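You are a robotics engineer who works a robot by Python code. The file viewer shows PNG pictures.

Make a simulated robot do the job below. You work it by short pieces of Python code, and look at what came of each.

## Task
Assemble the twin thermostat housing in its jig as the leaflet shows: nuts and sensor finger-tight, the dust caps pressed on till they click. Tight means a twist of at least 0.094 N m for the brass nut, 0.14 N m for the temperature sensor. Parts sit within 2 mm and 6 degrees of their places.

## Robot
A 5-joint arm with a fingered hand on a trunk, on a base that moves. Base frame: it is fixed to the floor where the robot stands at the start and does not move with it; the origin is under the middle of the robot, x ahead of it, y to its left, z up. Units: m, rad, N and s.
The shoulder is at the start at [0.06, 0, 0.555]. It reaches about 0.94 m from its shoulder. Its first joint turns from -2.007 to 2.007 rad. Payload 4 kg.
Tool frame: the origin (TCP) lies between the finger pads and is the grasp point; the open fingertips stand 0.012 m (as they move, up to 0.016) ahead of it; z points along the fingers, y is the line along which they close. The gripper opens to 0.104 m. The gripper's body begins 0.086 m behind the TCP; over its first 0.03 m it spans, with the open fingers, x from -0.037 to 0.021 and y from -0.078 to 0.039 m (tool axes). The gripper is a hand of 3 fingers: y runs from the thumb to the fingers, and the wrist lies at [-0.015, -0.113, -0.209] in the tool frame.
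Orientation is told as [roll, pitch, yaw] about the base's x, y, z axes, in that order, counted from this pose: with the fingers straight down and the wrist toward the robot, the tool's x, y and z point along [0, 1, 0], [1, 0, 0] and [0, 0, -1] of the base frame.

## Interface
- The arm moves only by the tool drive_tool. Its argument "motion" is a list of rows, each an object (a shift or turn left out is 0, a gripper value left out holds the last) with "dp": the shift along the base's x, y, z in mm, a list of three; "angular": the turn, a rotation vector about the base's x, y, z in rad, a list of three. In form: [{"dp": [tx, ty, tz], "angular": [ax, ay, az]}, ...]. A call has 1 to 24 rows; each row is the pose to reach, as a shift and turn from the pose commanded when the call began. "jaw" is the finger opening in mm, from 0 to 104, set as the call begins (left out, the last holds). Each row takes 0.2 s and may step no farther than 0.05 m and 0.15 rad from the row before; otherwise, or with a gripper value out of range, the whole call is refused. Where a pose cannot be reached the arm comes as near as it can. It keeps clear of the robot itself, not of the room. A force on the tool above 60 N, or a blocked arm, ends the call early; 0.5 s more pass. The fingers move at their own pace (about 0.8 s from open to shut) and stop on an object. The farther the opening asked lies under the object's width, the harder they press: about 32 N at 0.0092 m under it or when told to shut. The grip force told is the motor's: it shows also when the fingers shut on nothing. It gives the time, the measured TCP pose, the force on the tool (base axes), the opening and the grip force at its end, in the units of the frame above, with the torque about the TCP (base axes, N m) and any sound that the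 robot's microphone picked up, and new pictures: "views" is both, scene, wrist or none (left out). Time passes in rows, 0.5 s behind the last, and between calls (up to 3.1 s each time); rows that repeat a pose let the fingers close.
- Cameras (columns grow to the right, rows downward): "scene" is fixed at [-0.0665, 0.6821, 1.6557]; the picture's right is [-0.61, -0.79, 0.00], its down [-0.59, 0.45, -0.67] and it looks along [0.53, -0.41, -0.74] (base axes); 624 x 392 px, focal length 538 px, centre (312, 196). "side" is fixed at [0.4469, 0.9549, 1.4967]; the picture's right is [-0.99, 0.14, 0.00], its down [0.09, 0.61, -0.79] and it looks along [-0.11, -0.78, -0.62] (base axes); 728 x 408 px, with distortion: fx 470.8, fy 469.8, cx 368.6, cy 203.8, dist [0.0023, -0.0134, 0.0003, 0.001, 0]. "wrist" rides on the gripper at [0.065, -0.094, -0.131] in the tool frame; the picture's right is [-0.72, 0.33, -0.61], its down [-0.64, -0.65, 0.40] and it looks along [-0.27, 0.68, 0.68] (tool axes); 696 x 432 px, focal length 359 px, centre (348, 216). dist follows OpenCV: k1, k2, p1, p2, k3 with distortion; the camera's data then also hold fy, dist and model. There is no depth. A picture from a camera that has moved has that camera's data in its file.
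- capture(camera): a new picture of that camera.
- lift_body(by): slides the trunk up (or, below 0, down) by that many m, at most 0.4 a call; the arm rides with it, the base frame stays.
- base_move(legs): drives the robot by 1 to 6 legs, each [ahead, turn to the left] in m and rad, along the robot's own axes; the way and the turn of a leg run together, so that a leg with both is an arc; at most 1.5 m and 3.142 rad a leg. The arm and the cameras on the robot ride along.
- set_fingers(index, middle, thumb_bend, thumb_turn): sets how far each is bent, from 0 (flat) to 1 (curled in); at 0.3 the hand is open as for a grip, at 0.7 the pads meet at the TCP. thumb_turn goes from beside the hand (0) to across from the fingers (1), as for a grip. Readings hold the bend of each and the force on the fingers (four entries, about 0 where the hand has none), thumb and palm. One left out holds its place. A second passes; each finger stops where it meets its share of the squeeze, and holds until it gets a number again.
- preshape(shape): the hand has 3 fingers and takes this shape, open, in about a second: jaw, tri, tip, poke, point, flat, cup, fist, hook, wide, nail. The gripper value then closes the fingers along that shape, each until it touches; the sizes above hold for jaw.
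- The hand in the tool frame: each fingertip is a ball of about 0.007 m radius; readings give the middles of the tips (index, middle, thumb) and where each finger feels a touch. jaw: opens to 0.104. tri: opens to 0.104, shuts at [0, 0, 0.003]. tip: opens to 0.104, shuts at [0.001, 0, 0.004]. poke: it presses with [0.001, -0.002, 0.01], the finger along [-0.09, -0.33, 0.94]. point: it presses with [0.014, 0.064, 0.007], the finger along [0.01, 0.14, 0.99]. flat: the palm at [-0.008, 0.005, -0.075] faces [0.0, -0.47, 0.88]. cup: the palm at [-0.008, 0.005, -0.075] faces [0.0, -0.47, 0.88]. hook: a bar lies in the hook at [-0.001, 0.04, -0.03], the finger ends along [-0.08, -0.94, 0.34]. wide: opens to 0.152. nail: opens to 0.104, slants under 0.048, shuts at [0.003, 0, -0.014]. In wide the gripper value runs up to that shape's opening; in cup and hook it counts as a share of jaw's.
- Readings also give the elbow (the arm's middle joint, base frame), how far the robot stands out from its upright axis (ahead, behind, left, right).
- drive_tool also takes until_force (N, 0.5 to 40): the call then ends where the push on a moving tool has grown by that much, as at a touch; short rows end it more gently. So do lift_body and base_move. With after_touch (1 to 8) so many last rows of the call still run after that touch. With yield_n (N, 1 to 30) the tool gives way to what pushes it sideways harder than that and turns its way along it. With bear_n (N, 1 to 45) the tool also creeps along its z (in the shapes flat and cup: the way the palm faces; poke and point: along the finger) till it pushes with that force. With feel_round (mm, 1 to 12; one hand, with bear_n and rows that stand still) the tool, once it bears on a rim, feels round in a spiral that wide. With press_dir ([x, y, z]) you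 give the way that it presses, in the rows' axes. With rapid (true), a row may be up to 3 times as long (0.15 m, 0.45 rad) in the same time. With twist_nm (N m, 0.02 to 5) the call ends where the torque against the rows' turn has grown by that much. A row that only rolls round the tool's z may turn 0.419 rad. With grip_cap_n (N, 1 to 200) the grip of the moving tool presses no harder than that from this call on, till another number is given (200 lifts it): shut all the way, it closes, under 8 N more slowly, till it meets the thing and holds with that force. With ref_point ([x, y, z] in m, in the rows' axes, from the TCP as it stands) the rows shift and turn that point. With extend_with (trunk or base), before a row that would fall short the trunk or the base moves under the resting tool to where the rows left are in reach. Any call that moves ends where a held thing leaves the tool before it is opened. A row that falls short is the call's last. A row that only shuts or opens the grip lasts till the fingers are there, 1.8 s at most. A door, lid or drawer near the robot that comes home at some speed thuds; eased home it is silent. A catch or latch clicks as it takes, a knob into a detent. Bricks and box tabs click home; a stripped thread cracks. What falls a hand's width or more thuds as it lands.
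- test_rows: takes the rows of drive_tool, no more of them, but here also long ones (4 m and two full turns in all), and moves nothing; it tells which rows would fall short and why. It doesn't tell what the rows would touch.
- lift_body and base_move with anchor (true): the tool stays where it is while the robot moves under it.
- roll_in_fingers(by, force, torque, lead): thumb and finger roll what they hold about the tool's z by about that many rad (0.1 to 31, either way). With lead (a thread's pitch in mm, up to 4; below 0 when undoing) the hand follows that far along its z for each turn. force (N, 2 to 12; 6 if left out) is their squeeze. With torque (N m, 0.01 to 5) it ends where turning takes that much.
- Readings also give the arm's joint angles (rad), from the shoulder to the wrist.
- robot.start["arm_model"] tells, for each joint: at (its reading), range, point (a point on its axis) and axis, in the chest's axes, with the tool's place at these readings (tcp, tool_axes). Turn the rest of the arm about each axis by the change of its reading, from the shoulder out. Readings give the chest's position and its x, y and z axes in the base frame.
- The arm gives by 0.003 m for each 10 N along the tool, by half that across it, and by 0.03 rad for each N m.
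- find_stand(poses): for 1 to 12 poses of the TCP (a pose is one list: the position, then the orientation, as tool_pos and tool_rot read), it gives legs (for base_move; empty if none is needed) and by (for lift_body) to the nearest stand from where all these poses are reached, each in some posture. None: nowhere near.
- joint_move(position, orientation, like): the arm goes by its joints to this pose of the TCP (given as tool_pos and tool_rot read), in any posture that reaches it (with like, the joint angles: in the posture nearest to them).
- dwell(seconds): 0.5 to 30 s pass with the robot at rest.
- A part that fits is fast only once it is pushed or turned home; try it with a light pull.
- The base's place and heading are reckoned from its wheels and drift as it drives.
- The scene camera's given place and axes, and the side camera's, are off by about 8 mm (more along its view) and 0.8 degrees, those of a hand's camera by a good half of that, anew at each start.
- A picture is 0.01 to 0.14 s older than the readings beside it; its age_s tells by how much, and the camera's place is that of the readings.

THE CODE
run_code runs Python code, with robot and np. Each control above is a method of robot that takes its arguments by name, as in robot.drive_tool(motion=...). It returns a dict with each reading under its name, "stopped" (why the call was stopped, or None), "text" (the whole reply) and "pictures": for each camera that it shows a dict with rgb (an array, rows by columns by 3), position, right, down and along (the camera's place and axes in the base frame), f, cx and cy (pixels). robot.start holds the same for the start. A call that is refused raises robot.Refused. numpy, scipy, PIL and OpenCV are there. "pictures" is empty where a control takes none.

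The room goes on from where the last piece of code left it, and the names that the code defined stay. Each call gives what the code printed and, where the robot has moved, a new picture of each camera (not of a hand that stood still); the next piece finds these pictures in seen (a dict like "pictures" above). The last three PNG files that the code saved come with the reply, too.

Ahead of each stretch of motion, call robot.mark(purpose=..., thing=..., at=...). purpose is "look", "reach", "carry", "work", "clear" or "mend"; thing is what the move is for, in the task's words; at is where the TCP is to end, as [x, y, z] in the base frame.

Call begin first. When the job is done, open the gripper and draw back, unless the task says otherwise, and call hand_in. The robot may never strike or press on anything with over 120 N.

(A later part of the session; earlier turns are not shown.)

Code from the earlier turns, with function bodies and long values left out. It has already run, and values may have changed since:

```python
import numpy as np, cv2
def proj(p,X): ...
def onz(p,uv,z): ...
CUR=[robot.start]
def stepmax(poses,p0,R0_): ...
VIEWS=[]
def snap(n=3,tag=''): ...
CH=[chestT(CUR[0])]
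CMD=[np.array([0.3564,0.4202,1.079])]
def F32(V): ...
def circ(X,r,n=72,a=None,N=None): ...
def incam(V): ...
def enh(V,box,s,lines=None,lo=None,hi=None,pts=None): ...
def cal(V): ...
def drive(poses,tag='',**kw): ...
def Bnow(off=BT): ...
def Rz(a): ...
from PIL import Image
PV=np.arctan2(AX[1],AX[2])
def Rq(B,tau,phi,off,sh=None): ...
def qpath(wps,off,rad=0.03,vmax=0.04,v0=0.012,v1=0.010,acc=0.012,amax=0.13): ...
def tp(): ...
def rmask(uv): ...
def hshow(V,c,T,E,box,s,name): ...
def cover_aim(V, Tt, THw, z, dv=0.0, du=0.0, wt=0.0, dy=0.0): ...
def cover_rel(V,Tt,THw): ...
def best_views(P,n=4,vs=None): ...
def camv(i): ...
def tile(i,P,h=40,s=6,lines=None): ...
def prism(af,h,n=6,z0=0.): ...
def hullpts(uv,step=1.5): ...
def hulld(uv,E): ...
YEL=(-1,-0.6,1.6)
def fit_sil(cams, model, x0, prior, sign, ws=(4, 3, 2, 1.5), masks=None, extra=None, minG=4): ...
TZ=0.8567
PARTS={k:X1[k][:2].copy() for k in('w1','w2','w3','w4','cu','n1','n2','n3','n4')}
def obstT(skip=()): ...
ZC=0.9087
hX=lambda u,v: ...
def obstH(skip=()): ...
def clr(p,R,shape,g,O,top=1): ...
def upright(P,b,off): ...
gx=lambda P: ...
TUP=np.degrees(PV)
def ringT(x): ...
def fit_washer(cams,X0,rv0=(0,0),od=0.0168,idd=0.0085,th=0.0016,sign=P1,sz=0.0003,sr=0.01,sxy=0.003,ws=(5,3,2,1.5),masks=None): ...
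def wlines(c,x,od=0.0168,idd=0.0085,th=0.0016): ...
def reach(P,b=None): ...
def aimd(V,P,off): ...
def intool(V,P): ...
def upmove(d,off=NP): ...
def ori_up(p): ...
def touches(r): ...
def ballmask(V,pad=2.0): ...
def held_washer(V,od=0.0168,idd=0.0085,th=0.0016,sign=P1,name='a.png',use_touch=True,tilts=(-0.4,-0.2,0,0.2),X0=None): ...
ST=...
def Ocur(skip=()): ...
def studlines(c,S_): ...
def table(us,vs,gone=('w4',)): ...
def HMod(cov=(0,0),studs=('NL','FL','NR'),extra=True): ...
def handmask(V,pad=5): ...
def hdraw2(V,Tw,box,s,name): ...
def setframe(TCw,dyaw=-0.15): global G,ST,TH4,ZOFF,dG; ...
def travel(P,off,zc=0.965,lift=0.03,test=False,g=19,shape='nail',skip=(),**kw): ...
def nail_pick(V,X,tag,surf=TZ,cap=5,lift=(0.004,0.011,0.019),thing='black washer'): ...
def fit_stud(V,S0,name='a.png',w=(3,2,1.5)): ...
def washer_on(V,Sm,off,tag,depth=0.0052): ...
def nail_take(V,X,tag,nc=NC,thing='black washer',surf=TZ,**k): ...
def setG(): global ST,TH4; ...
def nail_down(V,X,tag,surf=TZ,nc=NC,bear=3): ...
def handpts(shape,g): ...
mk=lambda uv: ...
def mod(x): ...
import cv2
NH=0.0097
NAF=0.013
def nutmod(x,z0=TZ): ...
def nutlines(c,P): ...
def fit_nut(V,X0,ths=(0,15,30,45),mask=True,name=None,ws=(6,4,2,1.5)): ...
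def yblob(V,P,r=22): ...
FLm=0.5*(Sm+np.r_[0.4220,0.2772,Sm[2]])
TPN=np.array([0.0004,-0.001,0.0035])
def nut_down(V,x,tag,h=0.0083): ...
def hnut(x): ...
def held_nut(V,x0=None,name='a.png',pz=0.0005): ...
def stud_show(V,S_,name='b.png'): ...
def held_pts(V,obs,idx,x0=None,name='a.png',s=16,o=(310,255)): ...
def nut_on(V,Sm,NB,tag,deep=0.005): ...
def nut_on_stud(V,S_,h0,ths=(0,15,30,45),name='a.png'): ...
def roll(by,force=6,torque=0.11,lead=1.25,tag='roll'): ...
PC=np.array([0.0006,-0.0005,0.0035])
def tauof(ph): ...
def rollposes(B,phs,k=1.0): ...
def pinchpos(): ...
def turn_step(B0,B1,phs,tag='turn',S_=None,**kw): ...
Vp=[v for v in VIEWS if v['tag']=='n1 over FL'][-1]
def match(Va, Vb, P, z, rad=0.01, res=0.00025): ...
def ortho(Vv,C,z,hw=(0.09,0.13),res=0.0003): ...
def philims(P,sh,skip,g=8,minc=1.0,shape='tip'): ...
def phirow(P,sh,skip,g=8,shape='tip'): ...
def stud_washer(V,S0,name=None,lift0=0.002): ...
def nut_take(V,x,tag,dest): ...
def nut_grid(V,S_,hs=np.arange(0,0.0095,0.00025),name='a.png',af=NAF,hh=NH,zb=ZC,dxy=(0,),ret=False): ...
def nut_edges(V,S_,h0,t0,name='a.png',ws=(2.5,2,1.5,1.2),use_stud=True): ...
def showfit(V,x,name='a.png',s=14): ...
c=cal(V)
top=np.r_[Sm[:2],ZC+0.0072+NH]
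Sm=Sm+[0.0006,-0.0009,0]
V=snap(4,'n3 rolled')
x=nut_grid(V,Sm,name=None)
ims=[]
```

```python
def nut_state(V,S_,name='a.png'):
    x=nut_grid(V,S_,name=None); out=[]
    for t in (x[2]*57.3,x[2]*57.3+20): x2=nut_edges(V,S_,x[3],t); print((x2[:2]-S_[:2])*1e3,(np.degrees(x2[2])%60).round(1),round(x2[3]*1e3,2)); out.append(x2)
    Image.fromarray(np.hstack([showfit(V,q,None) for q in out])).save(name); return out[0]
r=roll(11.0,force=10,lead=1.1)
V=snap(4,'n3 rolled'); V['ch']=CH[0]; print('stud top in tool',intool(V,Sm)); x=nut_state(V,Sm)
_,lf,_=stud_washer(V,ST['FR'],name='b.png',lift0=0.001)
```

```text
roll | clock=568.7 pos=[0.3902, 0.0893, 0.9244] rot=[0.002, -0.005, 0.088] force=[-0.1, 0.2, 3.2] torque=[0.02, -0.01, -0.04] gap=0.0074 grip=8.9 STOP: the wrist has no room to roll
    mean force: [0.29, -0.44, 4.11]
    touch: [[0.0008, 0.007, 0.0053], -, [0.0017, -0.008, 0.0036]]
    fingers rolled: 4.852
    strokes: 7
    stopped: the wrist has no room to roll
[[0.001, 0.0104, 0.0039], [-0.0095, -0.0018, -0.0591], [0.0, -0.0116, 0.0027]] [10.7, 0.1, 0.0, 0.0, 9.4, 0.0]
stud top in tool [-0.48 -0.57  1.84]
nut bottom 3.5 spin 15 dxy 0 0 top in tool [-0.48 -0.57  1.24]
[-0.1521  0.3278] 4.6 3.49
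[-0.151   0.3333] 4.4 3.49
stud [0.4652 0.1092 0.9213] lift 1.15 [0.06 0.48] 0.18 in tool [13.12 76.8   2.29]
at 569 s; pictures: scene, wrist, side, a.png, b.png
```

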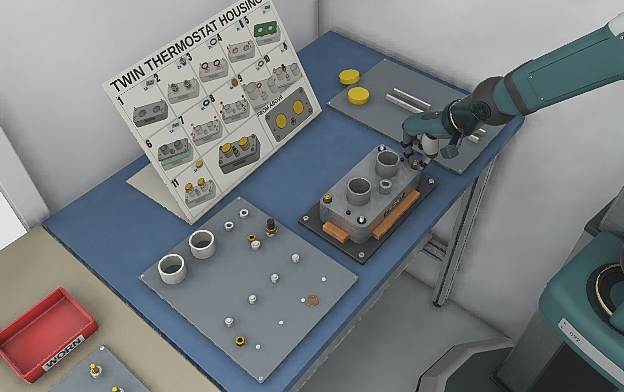

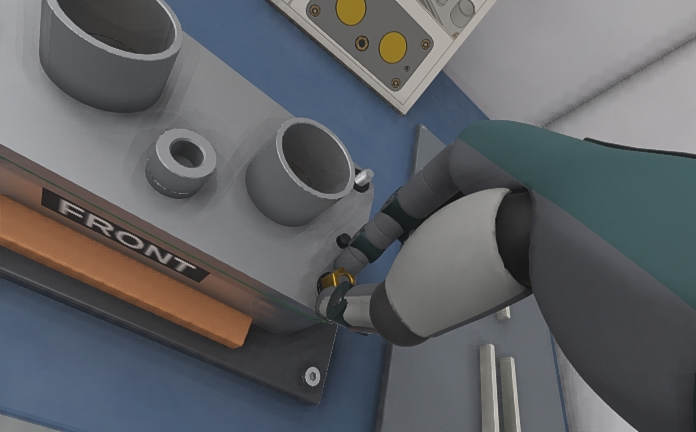

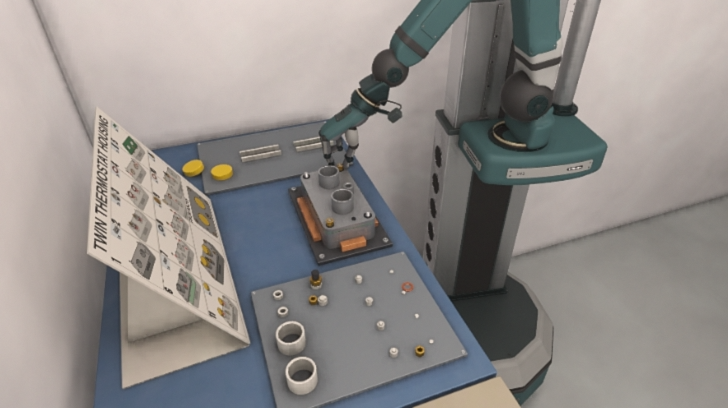

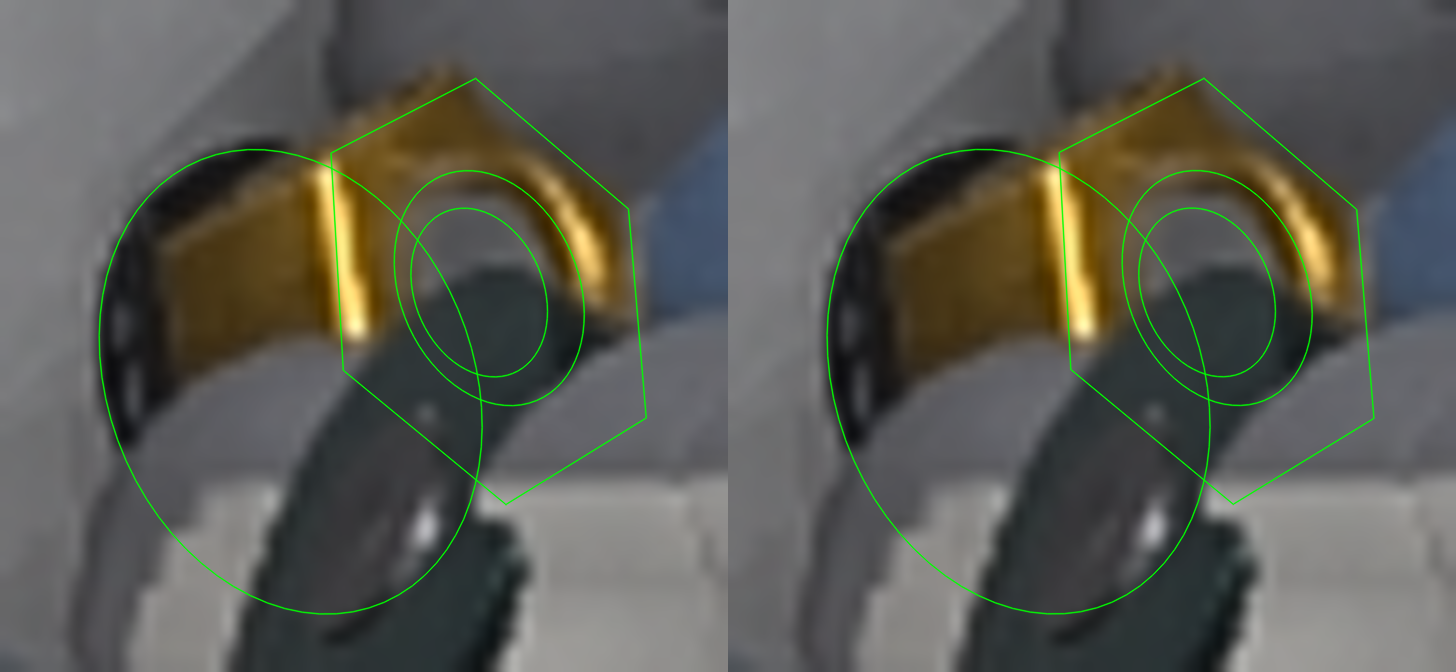

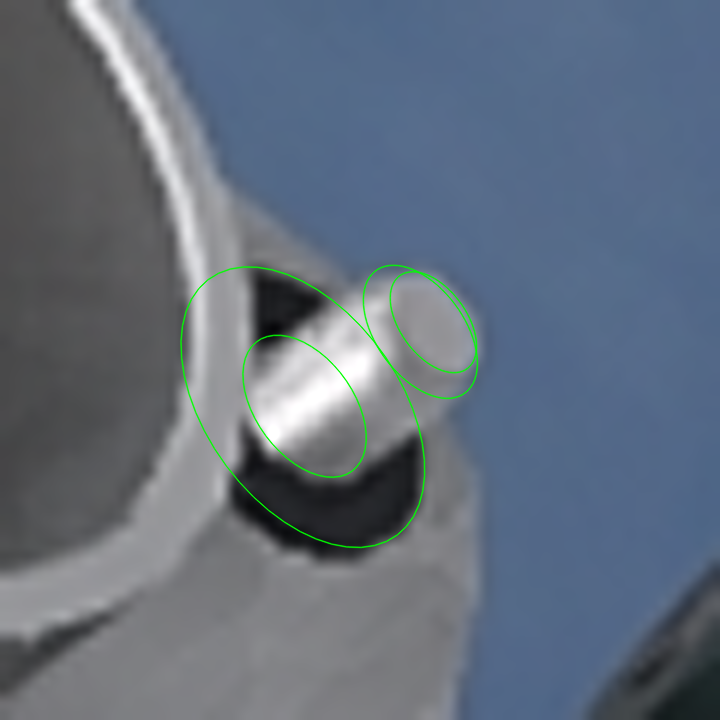

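```python
SL=np.radians(2.5)
def rollposes(B,phs,k=1.0): return [Rq(B,tauof(p)+SL,np.radians(p),PC) for p in phs]
def steps(a,b,m=6.6):
    n=max(1,int(np.ceil(abs(b-a)/m))); return list(np.linspace(a,b,n+1)[1:])
def stroke(B,ph0,marks,cap=28,T=0.145,nclose=7,dB=(0,0,0),gap=20,fmax=9):
    r=drive(rollposes(B,(ph0,)*nclose),'squeeze',jaw=0,grip_cap_n=cap); print('   ',r['fingertips'][::2],r['finger forces']); ph=ph0; Ts=[r['ft_torque'][2]]; B0=np.array(B)
    for m in marks:
        B1=B+np.array(dB)*min(1,(ph0-m)/14); st=steps(ph,m); n=len(st)
        r=drive([rollposes(B0+(B1-B0)*(i+1)/n,[p])[0] for i,p in enumerate(st)],f'turn {m}'); ph=m; B0=B1; Ts.append(r['ft_torque'][2]); ft=r['fingertips']; print('   ',ft[::2],r['finger forces'])
        if Ts[-1]>=T or r['stopped'] or ft[2][1]>-0.008 or np.linalg.norm(r['contact_force'])>fmax or r['finger forces'][1]>0.8: break
    Vh=snap(1,'held'); Vh['ch']=CH[0]
    r=drive(rollposes(B0,(ph,)),'open',jaw=gap); print('T',Ts); return ph,B0,Ts
Bs=Bnow(PC)+[0,0,0.0013]; print(Bs)
ph,Bs,Ts=stroke(Bs,0,(-13,-26,-37,-47),nclose=4)
V=snap(4,'n3 stroke'); V['ch']=CH[0]; x=nut_state(V,Sm)
```

```text
[0.3887 0.0897 0.9199]
squeeze | clock=569.6 pos=[0.3898, 0.0893, 0.9248] rot=[0.002, -0.049, 0.09] force=[-1.2, -0.7, -1.9] torque=[-0.02, 0.04, -0.04] gap=0.0063 grip=27.7  
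    mean force: [-0.87, -0.63, -2.55]
    touch: [[0.0009, 0.0065, 0.0042], -, [0.0002, -0.0069, 0.0043]]
    joints allow a turn about the tool's z of: [0.0, 0.0]
    [[0.001, 0.0104, 0.0039], [-0.0012, -0.0113, 0.0019]] [25.8, 0.0, 0.1, 0.0, 27.0, 0.1]
turn -13 | clock=570.5 pos=[0.3901, 0.0895, 0.9246] rot=[0.15, -0.051, -0.113] force=[-0.2, 3.3, -1.4] torque=[0.03, 0.02, 0.06] gap=0.006 grip=28.1  
    touch: [[-0.0001, 0.0065, 0.0026], -, [-0.0021, -0.0072, 0.0028]]
    joints allow a turn about the tool's z of: [0.0, 0.0]
    [[0.0024, 0.0089, 0.0035], [-0.003, -0.0114, 0.002]] [27.1, 0.0, 0.0, 0.0, 28.1, 0.0]
turn -26 | clock=571.5 pos=[0.3895, 0.0891, 0.9224] rot=[0.306, -0.04, -0.305] force=[-2.5, 3.6, 0.1] torque=[-0.01, 0.08, 0.12] gap=0.0057 grip=28.2  
    touch: [[0.0, 0.0057, 0.0034], -, [-0.005, -0.0078, 0.0028]]
    joints allow a turn about the tool's z of: [0.0, 0.0]
    [[0.0024, 0.0089, 0.0035], [-0.0059, -0.0104, 0.0021]] [29.0, 0.0, 0.1, 0.1, 33.9, 0.0]
turn -37 | clock=572.5 pos=[0.3879, 0.0892, 0.9239] rot=[0.446, -0.039, -0.451] force=[-1.4, 3.5, 3.2] torque=[-0.03, 0.22, 0.2] gap=0.0053 grip=28.0  
    touch: [[0.0, 0.0077, 0.0023], -, [-0.0066, -0.0074, 0.0044]]
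    joints allow a turn about the tool's z of: [0.0, 0.0]
    [[0.0023, 0.0103, 0.0046], [-0.006, -0.0089, 0.0012]] [35.9, 0.0, 0.1, 0.0, 46.0, 0.1]
open | clock=574.6 pos=[0.3878, 0.0913, 0.9236] rot=[0.443, -0.036, -0.447] force=[0.1, 0.2, 0.2] torque=[-0.02, 0.02, -0.04] gap=0.0212 grip=0.1  
    mean force: [-0.38, -1.78, -0.07]
    joints allow a turn about the tool's z of: [0.0, 0.0]
T [-0.04, 0.06, 0.12, 0.2]
nut bottom 2.5 spin 12 dxy 0 0 top in tool [-2.22  2.07  1.98]
[0.0647 0.2956] 9.6 2.38
[0.0662 0.3014] 10.1 2.38
at 575 s; pictures: scene, wrist, side, a.png
```

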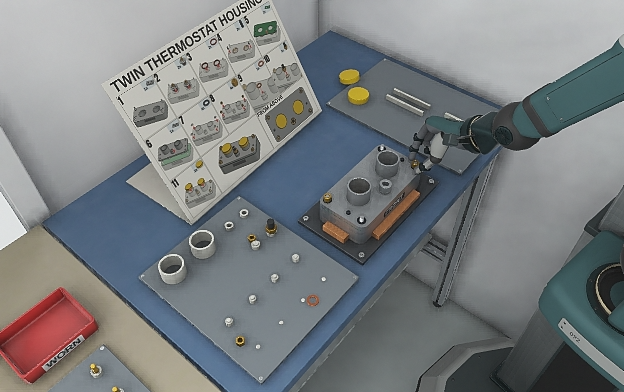

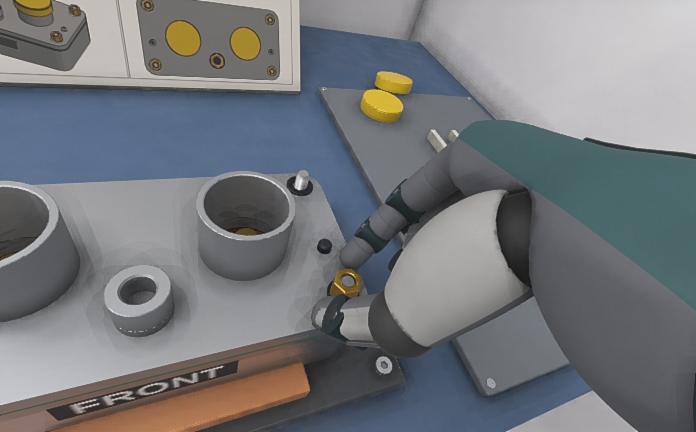

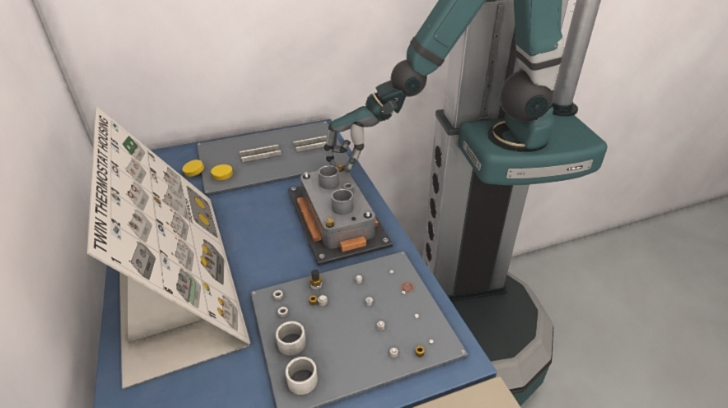

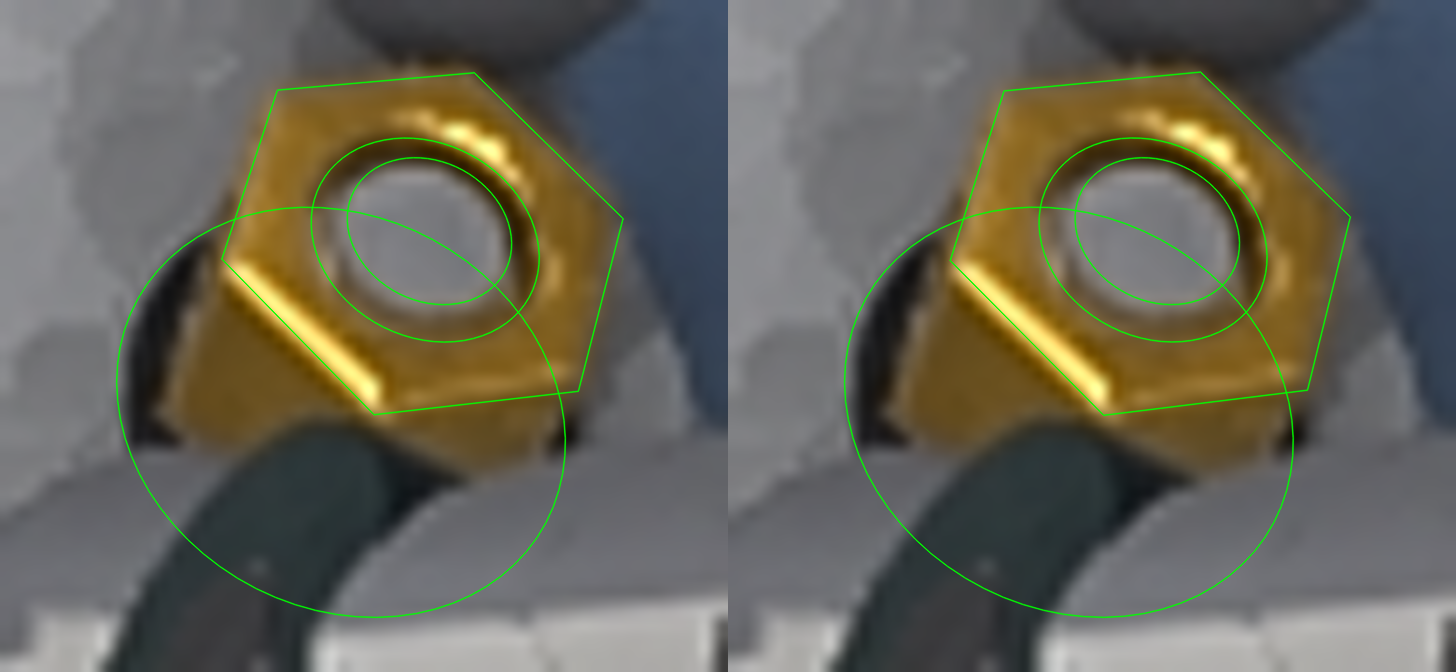

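```python
ST['NR']=Sm.copy(); PARTS['n3']=np.array([0.,0.05])
Vn=[v for v in VIEWS if v['tag']=='n3 hover'][-1]; x2,_=fit_nut(Vn,yblob(Vn,np.r_[gx([*PARTS['n2'],0])[:2],TZ+0.005],20)); N2=x2[:2]
def leave_to(B,ph,P,off,zc=0.972,tag='',lift=0.035,shape='tip',g=22,skip=(),test=False,**kw):
    t0,f0=tp(); B0=Bnow(off); P=np.array(P,float); d=np.r_[(P-B0)[:2],0]; e=d/np.linalg.norm(d)
    wps=[(np.r_[B0[:2],B0[2]+0.022],t0+(TUP-t0)*0.3,f0*0.75),(np.r_[(B0+e*0.012)[:2],zc-0.004],TUP+(t0-TUP)*0.3,f0*0.35),(np.r_[(B0+d*0.4)[:2],zc],TUP,0),(np.r_[(P-e*0.012)[:2],min(zc,P[2]+lift)],TUP,0),(P,TUP,0)]
    P_=qpath(wps,off,0.025,0.048,0.012,0.008); cl=[clr(p,R,shape,g,Ocur(skip)) for p,R in P_]; print(len(P_),'clear',sorted([c_[0]+(i,) for i,c_ in enumerate(cl) if c_])[:3])
    if test: return P_
    return drive(P_,tag,**kw)
robot.mark(purpose='reach',thing='brass nut',at=[float(v) for v in Rq(np.r_[N2,TZ+0.009],PV,0,TPN)[0]])
P_=leave_to(Bs,ph,np.r_[N2,TZ+0.031],TPN,skip=('NR',),test=True); print(stepmax(P_,*CMD))
```

```text
nut [0.2933 0.5464] 58.6 0.31 61 [23.85 30.86 24.9 ] [np.float64(0.32), np.float64(0.33), np.float64(0.31), np.float64(0.32)]
20 clear [(13.3, 'itip', 'dwR', 0), (15.7, 'ttip', 'n2', 19), (20.0, 'itip', 'dwR', 1)]
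(np.float64(0.04118411622091279), 0.12268910207789423)
at 575 s; pictures: none, as the robot has not moved
```

```python
r=drive(P_,'to n2',jaw=22)
V=snap(4,'n2 hover'); V['ch']=CH[0]
x,im=fit_nut(V,yblob(V,np.r_[N2,TZ+0.005],25),name='a.png'); print((x[:2]-N2)*1e3)
```

```text
to n2 | clock=579.2 pos=[0.2964, 0.5474, 0.8902] rot=[0.002, -0.007, 0.969] force=[-0.1, 0.1, -0.2] torque=[0.0, 0.0, -0.01] gap=0.023 grip=0.1  
    joints allow a turn about the tool's z of: [0.0, 0.0]
nut [0.2933 0.5456] 58.3 0.16 36 [ 0.9  -3.41 23.83] [np.float64(0.16), np.float64(0.16), np.float64(0.16), np.float64(0.16)]
[-0.0392 -0.7502]
at 579 s; pictures: scene, wrist, side, a.png
```

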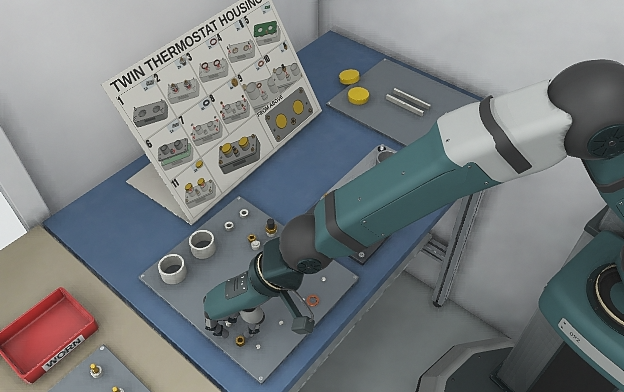

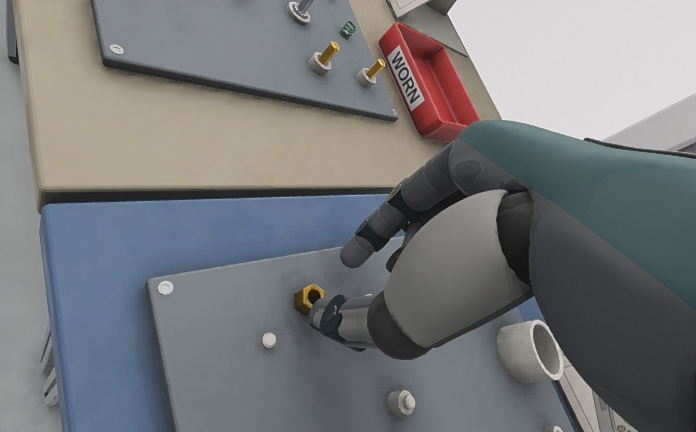

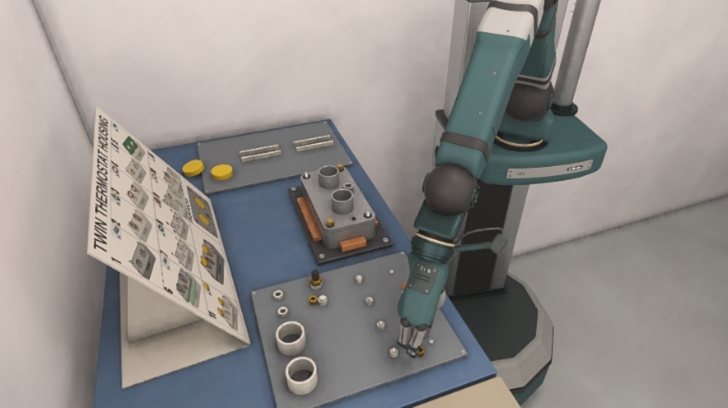

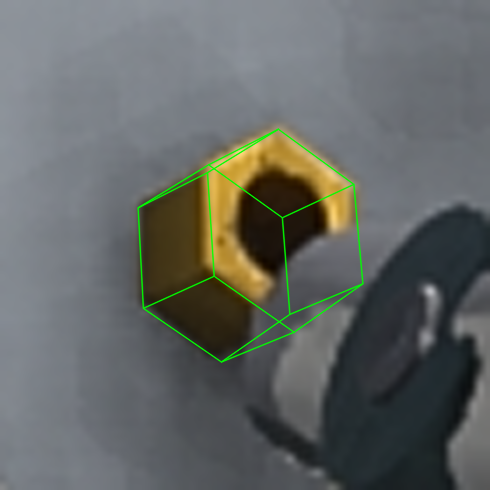

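```python
V=nut_take(V,x,'n2',ST['NL'])
```

```text
shift [ -1.7  -1.6 -21.2]
down n2 | clock=580.5 pos=[0.2946, 0.5465, 0.8695] rot=[0.002, -0.007, 0.969] force=[-0.2, -1.1, 4.9] torque=[-0.01, 0.02, 0.01] gap=0.0237 grip=0.0  
    touch: [[0.0029, 0.0195, 0.0124], -, [0.0033, -0.022, 0.0113]]
    joints allow a turn about the tool's z of: [0.0, 0.0]
[[-0.0004, 0.0178, 0.0042], [-0.0091, -0.0046, -0.0488], [-0.0002, -0.0183, 0.0028]] [2.7, 0.1, 0.0, 0.0, 2.0, 0.1]
pinch n2 | clock=581.8 pos=[0.2942, 0.5462, 0.8698] rot=[0.002, -0.007, 0.969] force=[0.3, -0.3, 1.8] torque=[0.01, 0.01, -0.02] gap=0.0082 grip=5.9  
    mean force: [0.82, 0.68, 3.38]
    touch: [[0.0015, 0.0071, 0.0064], -, [-0.0002, -0.0089, 0.0038]]
    joints allow a turn about the tool's z of: [0.0, 0.0]
   tips [[0.0011, 0.0093, 0.0044], [-0.009, -0.0027, -0.0502], [-0.0006, -0.0134, 0.0028]] ff [7.1, 0.1, 0.0, 0.0, 6.0, 0.0]
lift n2 | clock=582.8 pos=[0.2942, 0.5451, 0.8806] rot=[0.001, -0.005, 0.968] force=[-0.3, 0.3, -0.2] torque=[-0.02, 0.01, -0.04] gap=0.0063 grip=5.9  
    touch: [[0.0013, 0.0047, 0.0041], -, [0.0003, -0.0069, 0.0032]]
    joints allow a turn about the tool's z of: [0.0, 0.0]
[[0.0007, 0.0099, 0.0046], [-0.0077, -0.0027, -0.0582], [-0.0006, -0.0134, 0.0028]] [5.6, 0.1, 0.0, 0.1, 5.6, 0.0]
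at 583 s; pictures: scene, wrist, side, a.png
```

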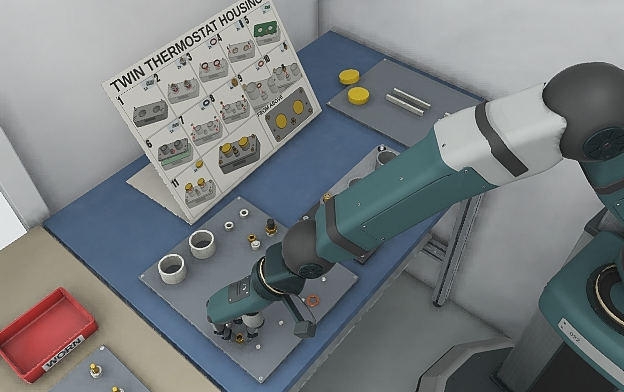

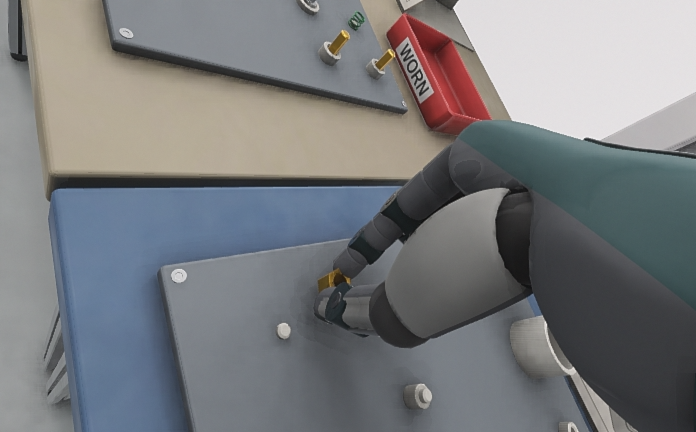

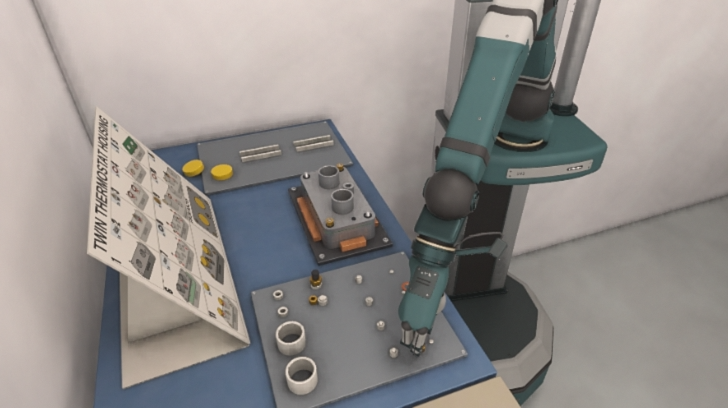

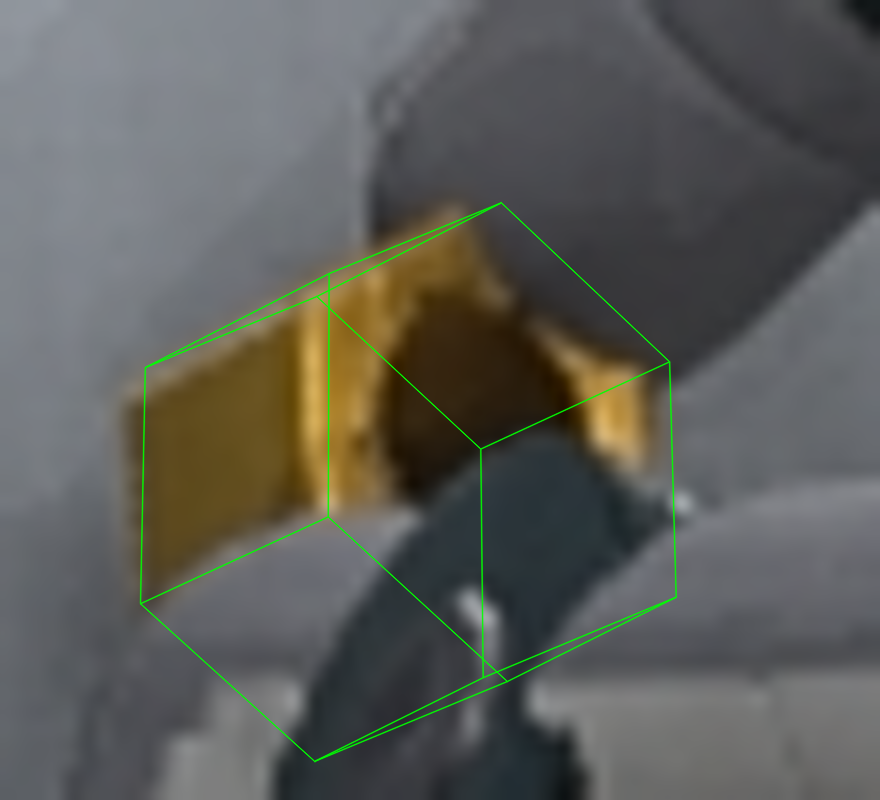

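```python
NB=np.array([0.0008,-0.0010,0.0133])
r=travel(ST['NL']+[0,0,0.017],NB,zc=0.952,g=10,shape='tip',skip=('n2','NL'),tag='n2 carry',vmax=0.045,v0=0.012,v1=0.007)
print(r['fingertips'],r['finger forces'])
V=snap(5,'n2 over NL'); V['ch']=CH[0]
Sm,lift,_=stud_washer(V,ST['NL'],name='b.png',lift0=0.001); print((Sm-ST['NL'])*1e3)
Image.fromarray(enh(V,(310,255,365,305),16,lo=10,hi=200)).save('a.png')
```

```text
12 clear [(23.8, 'itip', 'neckL', 11), (28.7, 'ttip', 'q3', 0), (31.4, 'itip', 'neckL', 10)]
n2 carry | clock=585.6 pos=[0.346, 0.2585, 0.9518] rot=[0.002, -0.006, 0.492] force=[0.4, -0.2, 0.3] torque=[0.01, 0.02, 0.02] gap=0.0063 grip=5.9  
    touch: [[0.0009, 0.0059, 0.0045], -, [-0.0004, -0.007, 0.0034]]
    joints allow a turn about the tool's z of: [0.0, 0.0]
[[0.0007, 0.0099, 0.0046], [-0.0077, -0.0027, -0.0582], [-0.0006, -0.0134, 0.0028]] [5.4, 0.0, 0.0, 0.1, 5.5, 0.1]
stud [0.3442 0.2589 0.9213] lift 1.3 [0.11 1.01] 0.17 in tool [ 0.85 -1.6  30.28]
[-0.2731  1.0225  0.    ]
at 586 s; pictures: scene, wrist, side, b.png, a.png
```

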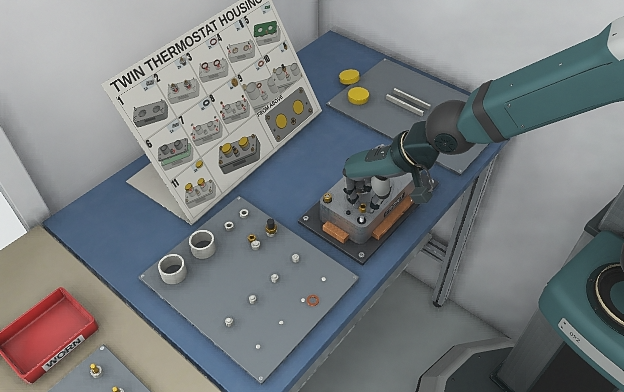

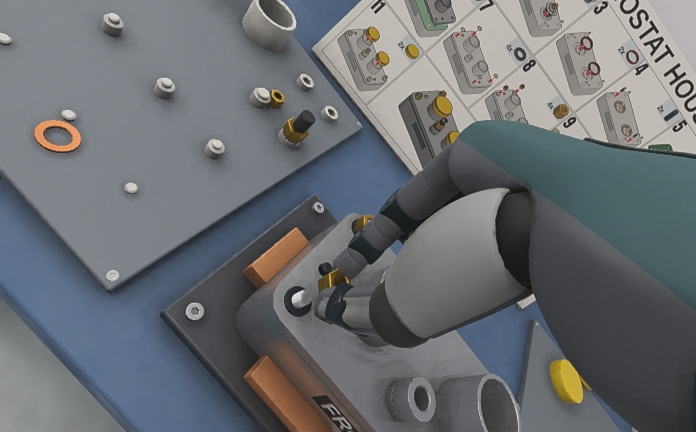

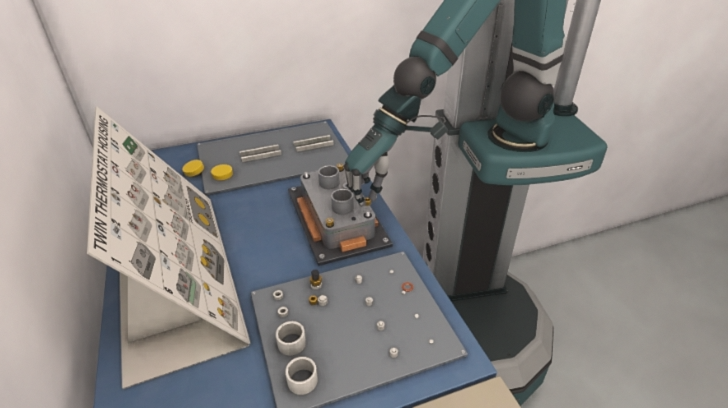

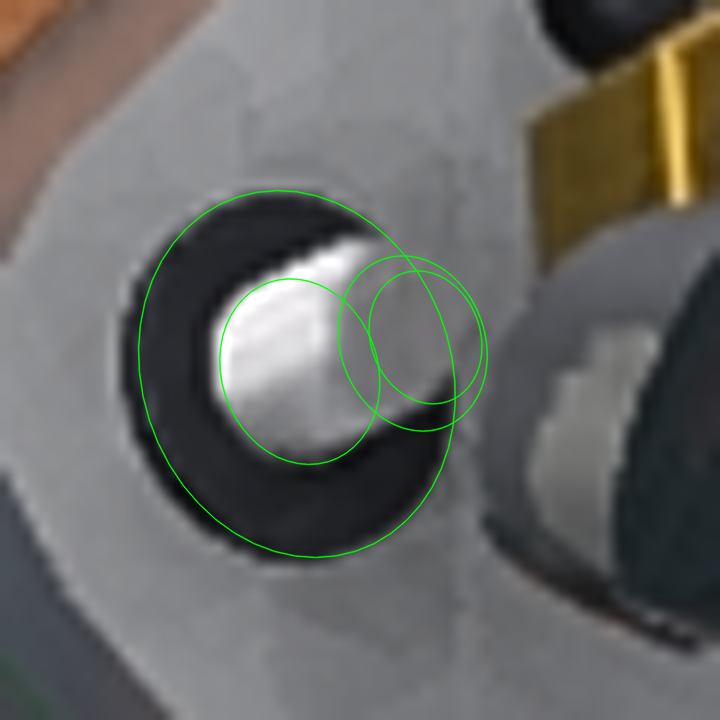

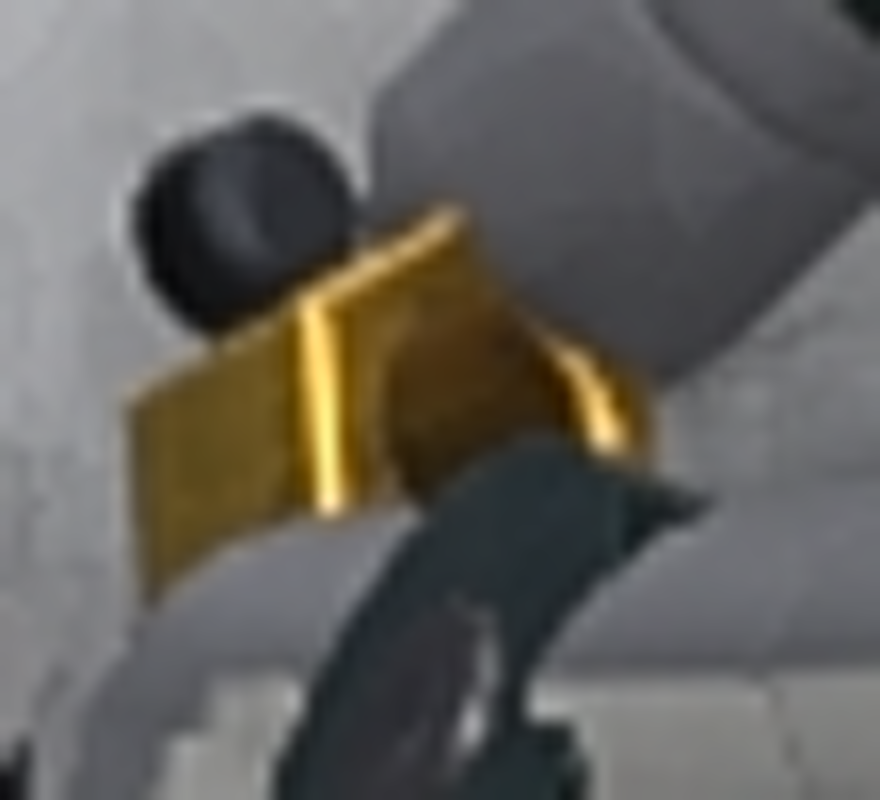

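```python
def stud_flanks(V,S0,lift=0.0006,name='b.png'):
    c=cal(V); hm=handmask(V,2); f=F32(V).mean(2); dark=cv2.dilate((f<45).astype(np.uint8),np.ones((7,7),np.uint8))
    wm=lambda uv:hm(uv)&(dark[uv[:,1].astype(int),uv[:,0].astype(int)]>0)
    Pm=prism(0.0078,0.0100-lift,32,-0.0110+lift)
    x,mad,E=fit_sil([c],lambda x:np.r_[x,0.9213]+Pm,S0[:2],[0.002,0.002],(-1,-1,-1),ws=(3,2,1.5),masks=[wm],minG=3)
    S_=np.r_[x,0.9213]; print('stud',S_.round(4),round(mad,2),len(E[0]),intool(V,S_)); uv=proj(c,S_-[0,0,0.005])[0].astype(int)
    Image.fromarray(enh(V,(uv[0]-24,uv[1]-24,uv[0]+24,uv[1]+24),16,lo=30,hi=170,lines=studlines(c,S_)[:2]+[proj(c,circ(np.r_[x,ZC+0.0016+lift],0.0039))])).save(name); return S_
print('FL check',(stud_flanks(Vp,FLm)-FLm)*1e3)
Vq=[v for v in VIEWS if v['tag']=='n3 over NR'][-1]; print('NR check',(stud_flanks(Vq,ST['NR'],0.004)-ST['NR'])*1e3)
S2=stud_flanks(V,Sm+[0,0.001,0]); print((S2-Sm)*1e3)
xh,NB=held_pts(V,[[302,298],[462,205],[330,542],[122,403],[148,640]],[4,5,3,10,9],x0=np.array([0.0005,-0.0010,0.0036,0,0,np.radians(88)]),name='a.png')
```

```text
stud [0.4208 0.2779 0.9213] 0.16 32 [ 0.57 -2.48 29.96]
FL check [-0.2867 -0.0517  0.    ]
stud [0.3886 0.0897 0.9213] 0.22 32 [ 1.82 -0.38 30.02]
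NR check [-0.7216  0.8163  0.    ]
stud [0.3441 0.2603 0.9213] 0.28 32 [ 2.14 -1.09 30.29]
[-0.1648  1.3807  0.    ]
[ 0.82 -0.53  3.56] [ 1.6 -1.7 87.8] [ 0.1 -0.   0.1 -0.2 -0.   0.1  0.1  0.1 -0.3  0.2  0.2  0.5 -0.1  0.1 -0.2 -0. ] bottom [ 0.53 -0.81 13.25]
at 586 s; pictures: b.png, a.png
```

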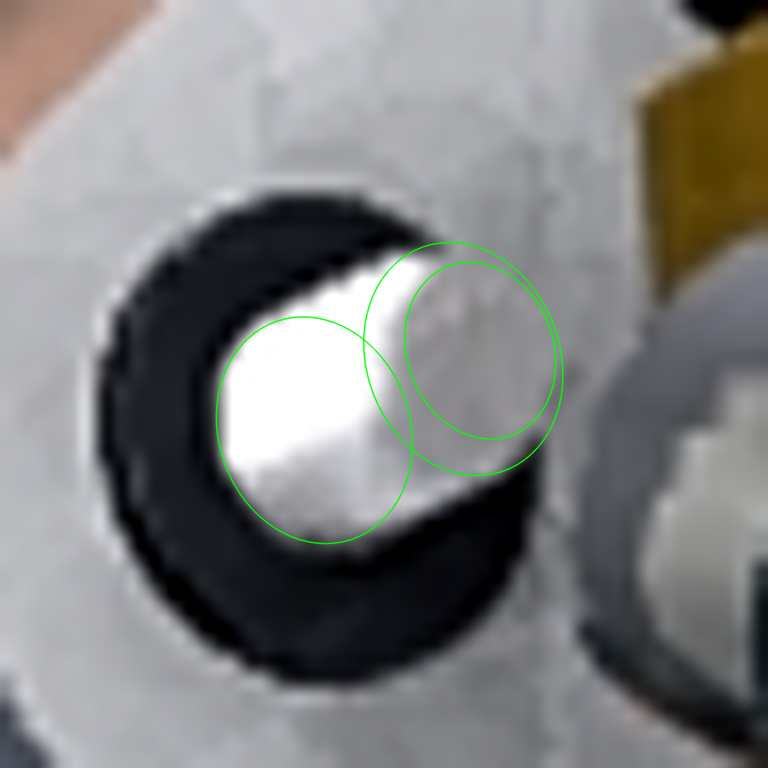

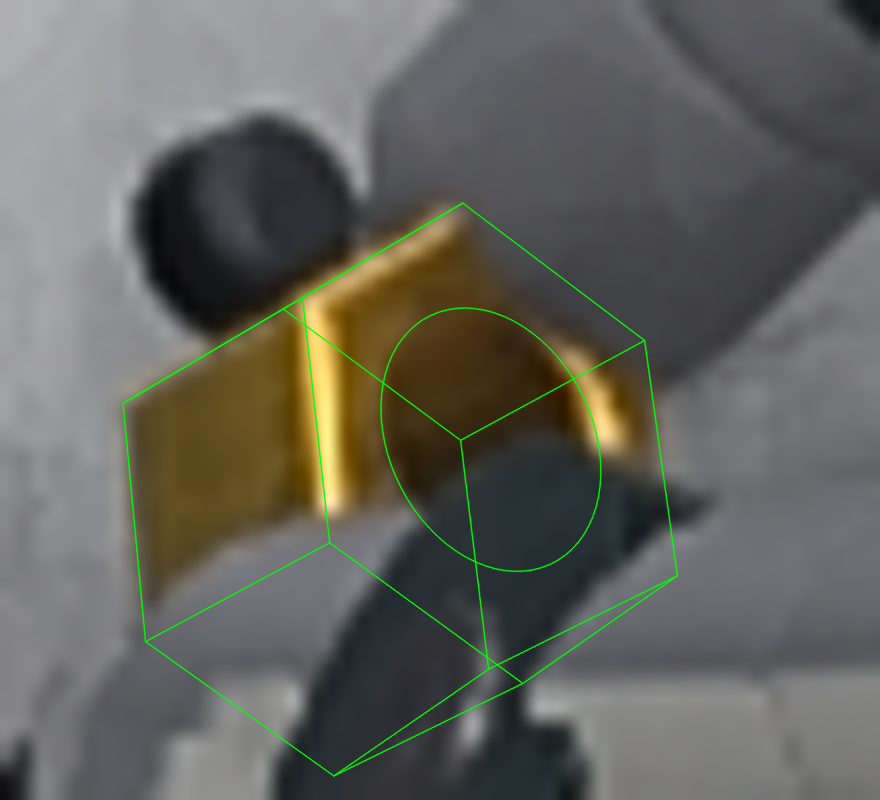

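```python
ex=CMD[1][:,0].copy(); ey=CMD[1][:,1].copy(); Sm=S2-0.00035*ex+0.00025*ey; ST['NL']=Sm.copy()
def nut_on(V,Sm,NB,tag):
    Bt=aimd(V,Sm,NB); print('shift',((Bt-Bnow(NB))*1e3).round(2))
    r=drive([Rq(Bt+[0,0,z],PV,0,NB) for z in (0.011,0.005,0.002,0.0,-0.002,-0.004,-0.0055,-0.0068)],tag+' on stud',until_force=4.5); print(r['fingertips'],r['finger forces'])
    V=snap(4,tag+' on'); V['ch']=CH[0]; print('stud top in tool',intool(V,Sm)); c=cal(V)
    Image.fromarray(enh(V,(295,255,365,320),14,lo=10,hi=200,lines=studlines(c,Sm)[:2]+wlines(c,np.r_[Sm[:2],ZC+0.0014,0,0],0.0168,0.0085,0.0016))).save('a.png'); return V
V=nut_on(V,Sm,NB,'n2')
```

```text
shift [ -0.54   1.17 -17.03]
n2 on stud | clock=587.5 pos=[0.3454, 0.2581, 0.9284] rot=[0.002, -0.008, 0.492] force=[0.6, 0.0, 1.1] torque=[0.01, 0.01, 0.0] gap=0.0081 grip=6.3  
    touch: [[0.0005, 0.0051, 0.0045], -, [0.0014, -0.0084, 0.002]]
    joints allow a turn about the tool's z of: [0.0, 0.0]
[[0.0007, 0.0099, 0.0046], [-0.0083, -0.0018, -0.0592], [0.0009, -0.0142, 0.0021]] [5.7, 0.0, 0.0, 0.0, 6.1, 0.0]
stud top in tool [ 1.54 -0.05  7.04]
at 588 s; pictures: scene, wrist, side, a.png
```

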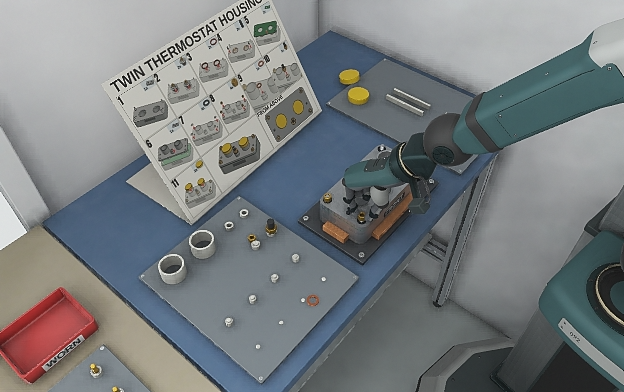

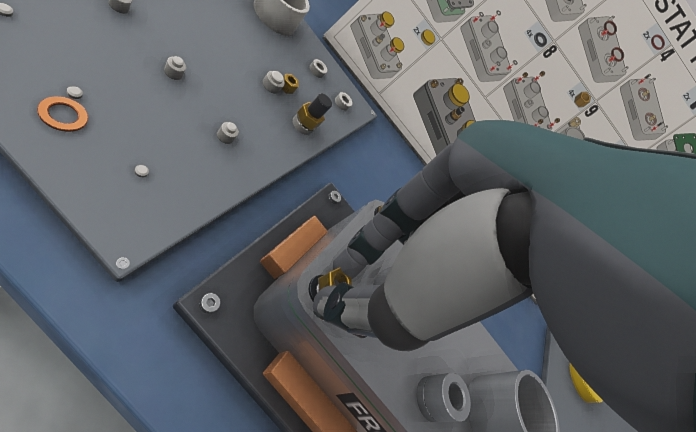

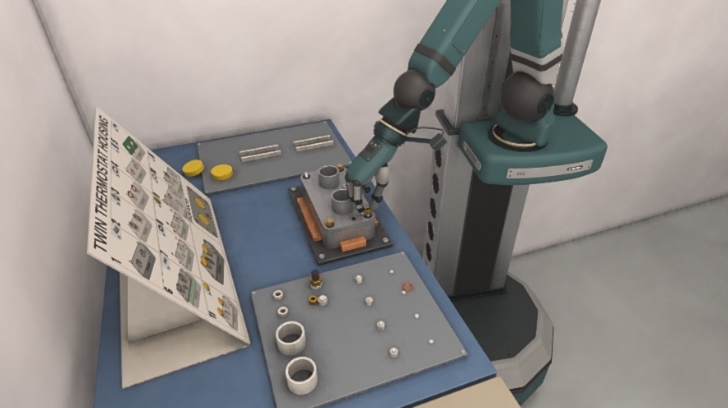

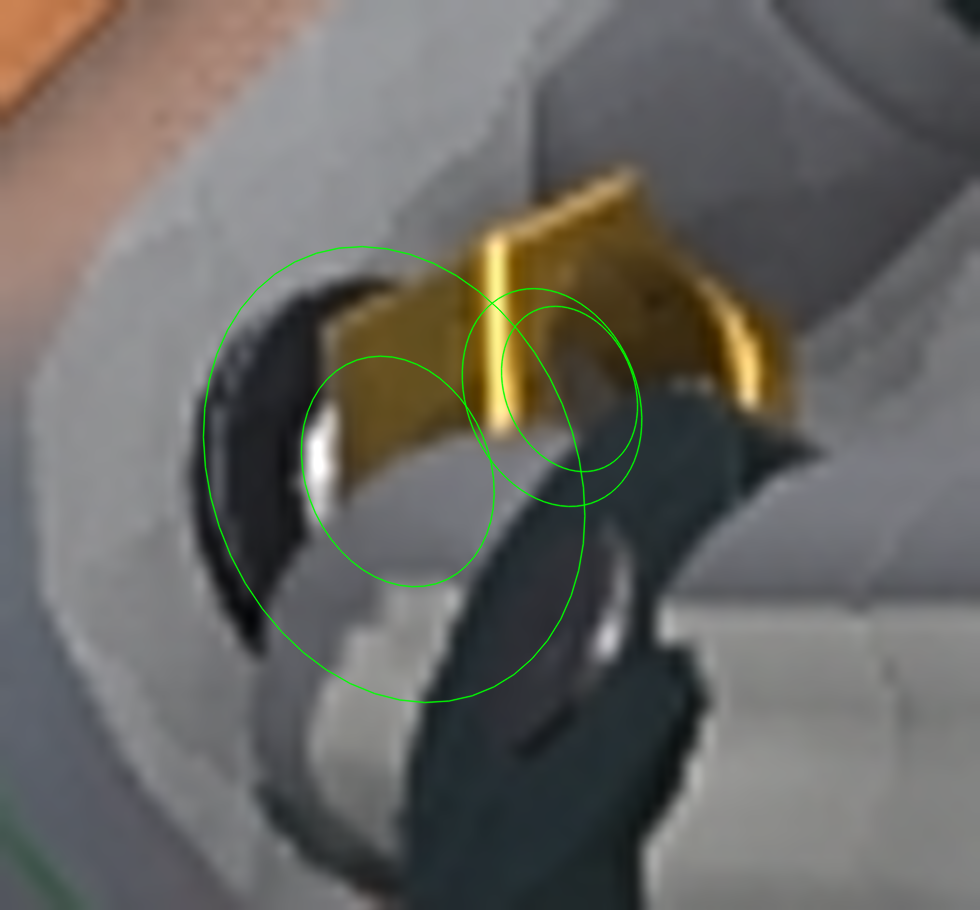

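```python
robot.mark(purpose='work',thing='brass nut',at=[float(v) for v in np.array(CUR[0]['tool_pos'])-[0,0,0.005]])
r=roll(12.5,force=7,lead=1.55)
V=snap(4,'n2 rolled'); V['ch']=CH[0]; print('stud top in tool',intool(V,Sm)); x=nut_state(V,Sm)
```

```text
roll | clock=621.6 pos=[0.345, 0.259, 0.9245] rot=[0.004, -0.006, 0.492] force=[0.2, 0.5, -0.2] torque=[-0.01, -0.02, -0.01] gap=0.013 grip=0.0  
    fingers rolled: 12.619
    strokes: 17
[[0.0056, 0.0144, 0.0055], [-0.0082, -0.003, -0.0523], [-0.004, -0.0163, 0.0025]] [0.0, 0.0, 0.0, 0.0, 0.0, 0.1]
stud top in tool [ 1.35 -0.14  3.59]
nut bottom 4.75 spin 33 dxy 0 0 top in tool [ 1.35 -0.13  1.74]
[-0.0932 -0.9494] 57.6 4.67
[-0.0871 -0.9503] 57.8 4.67
at 622 s; pictures: scene, wrist, side, a.png
```

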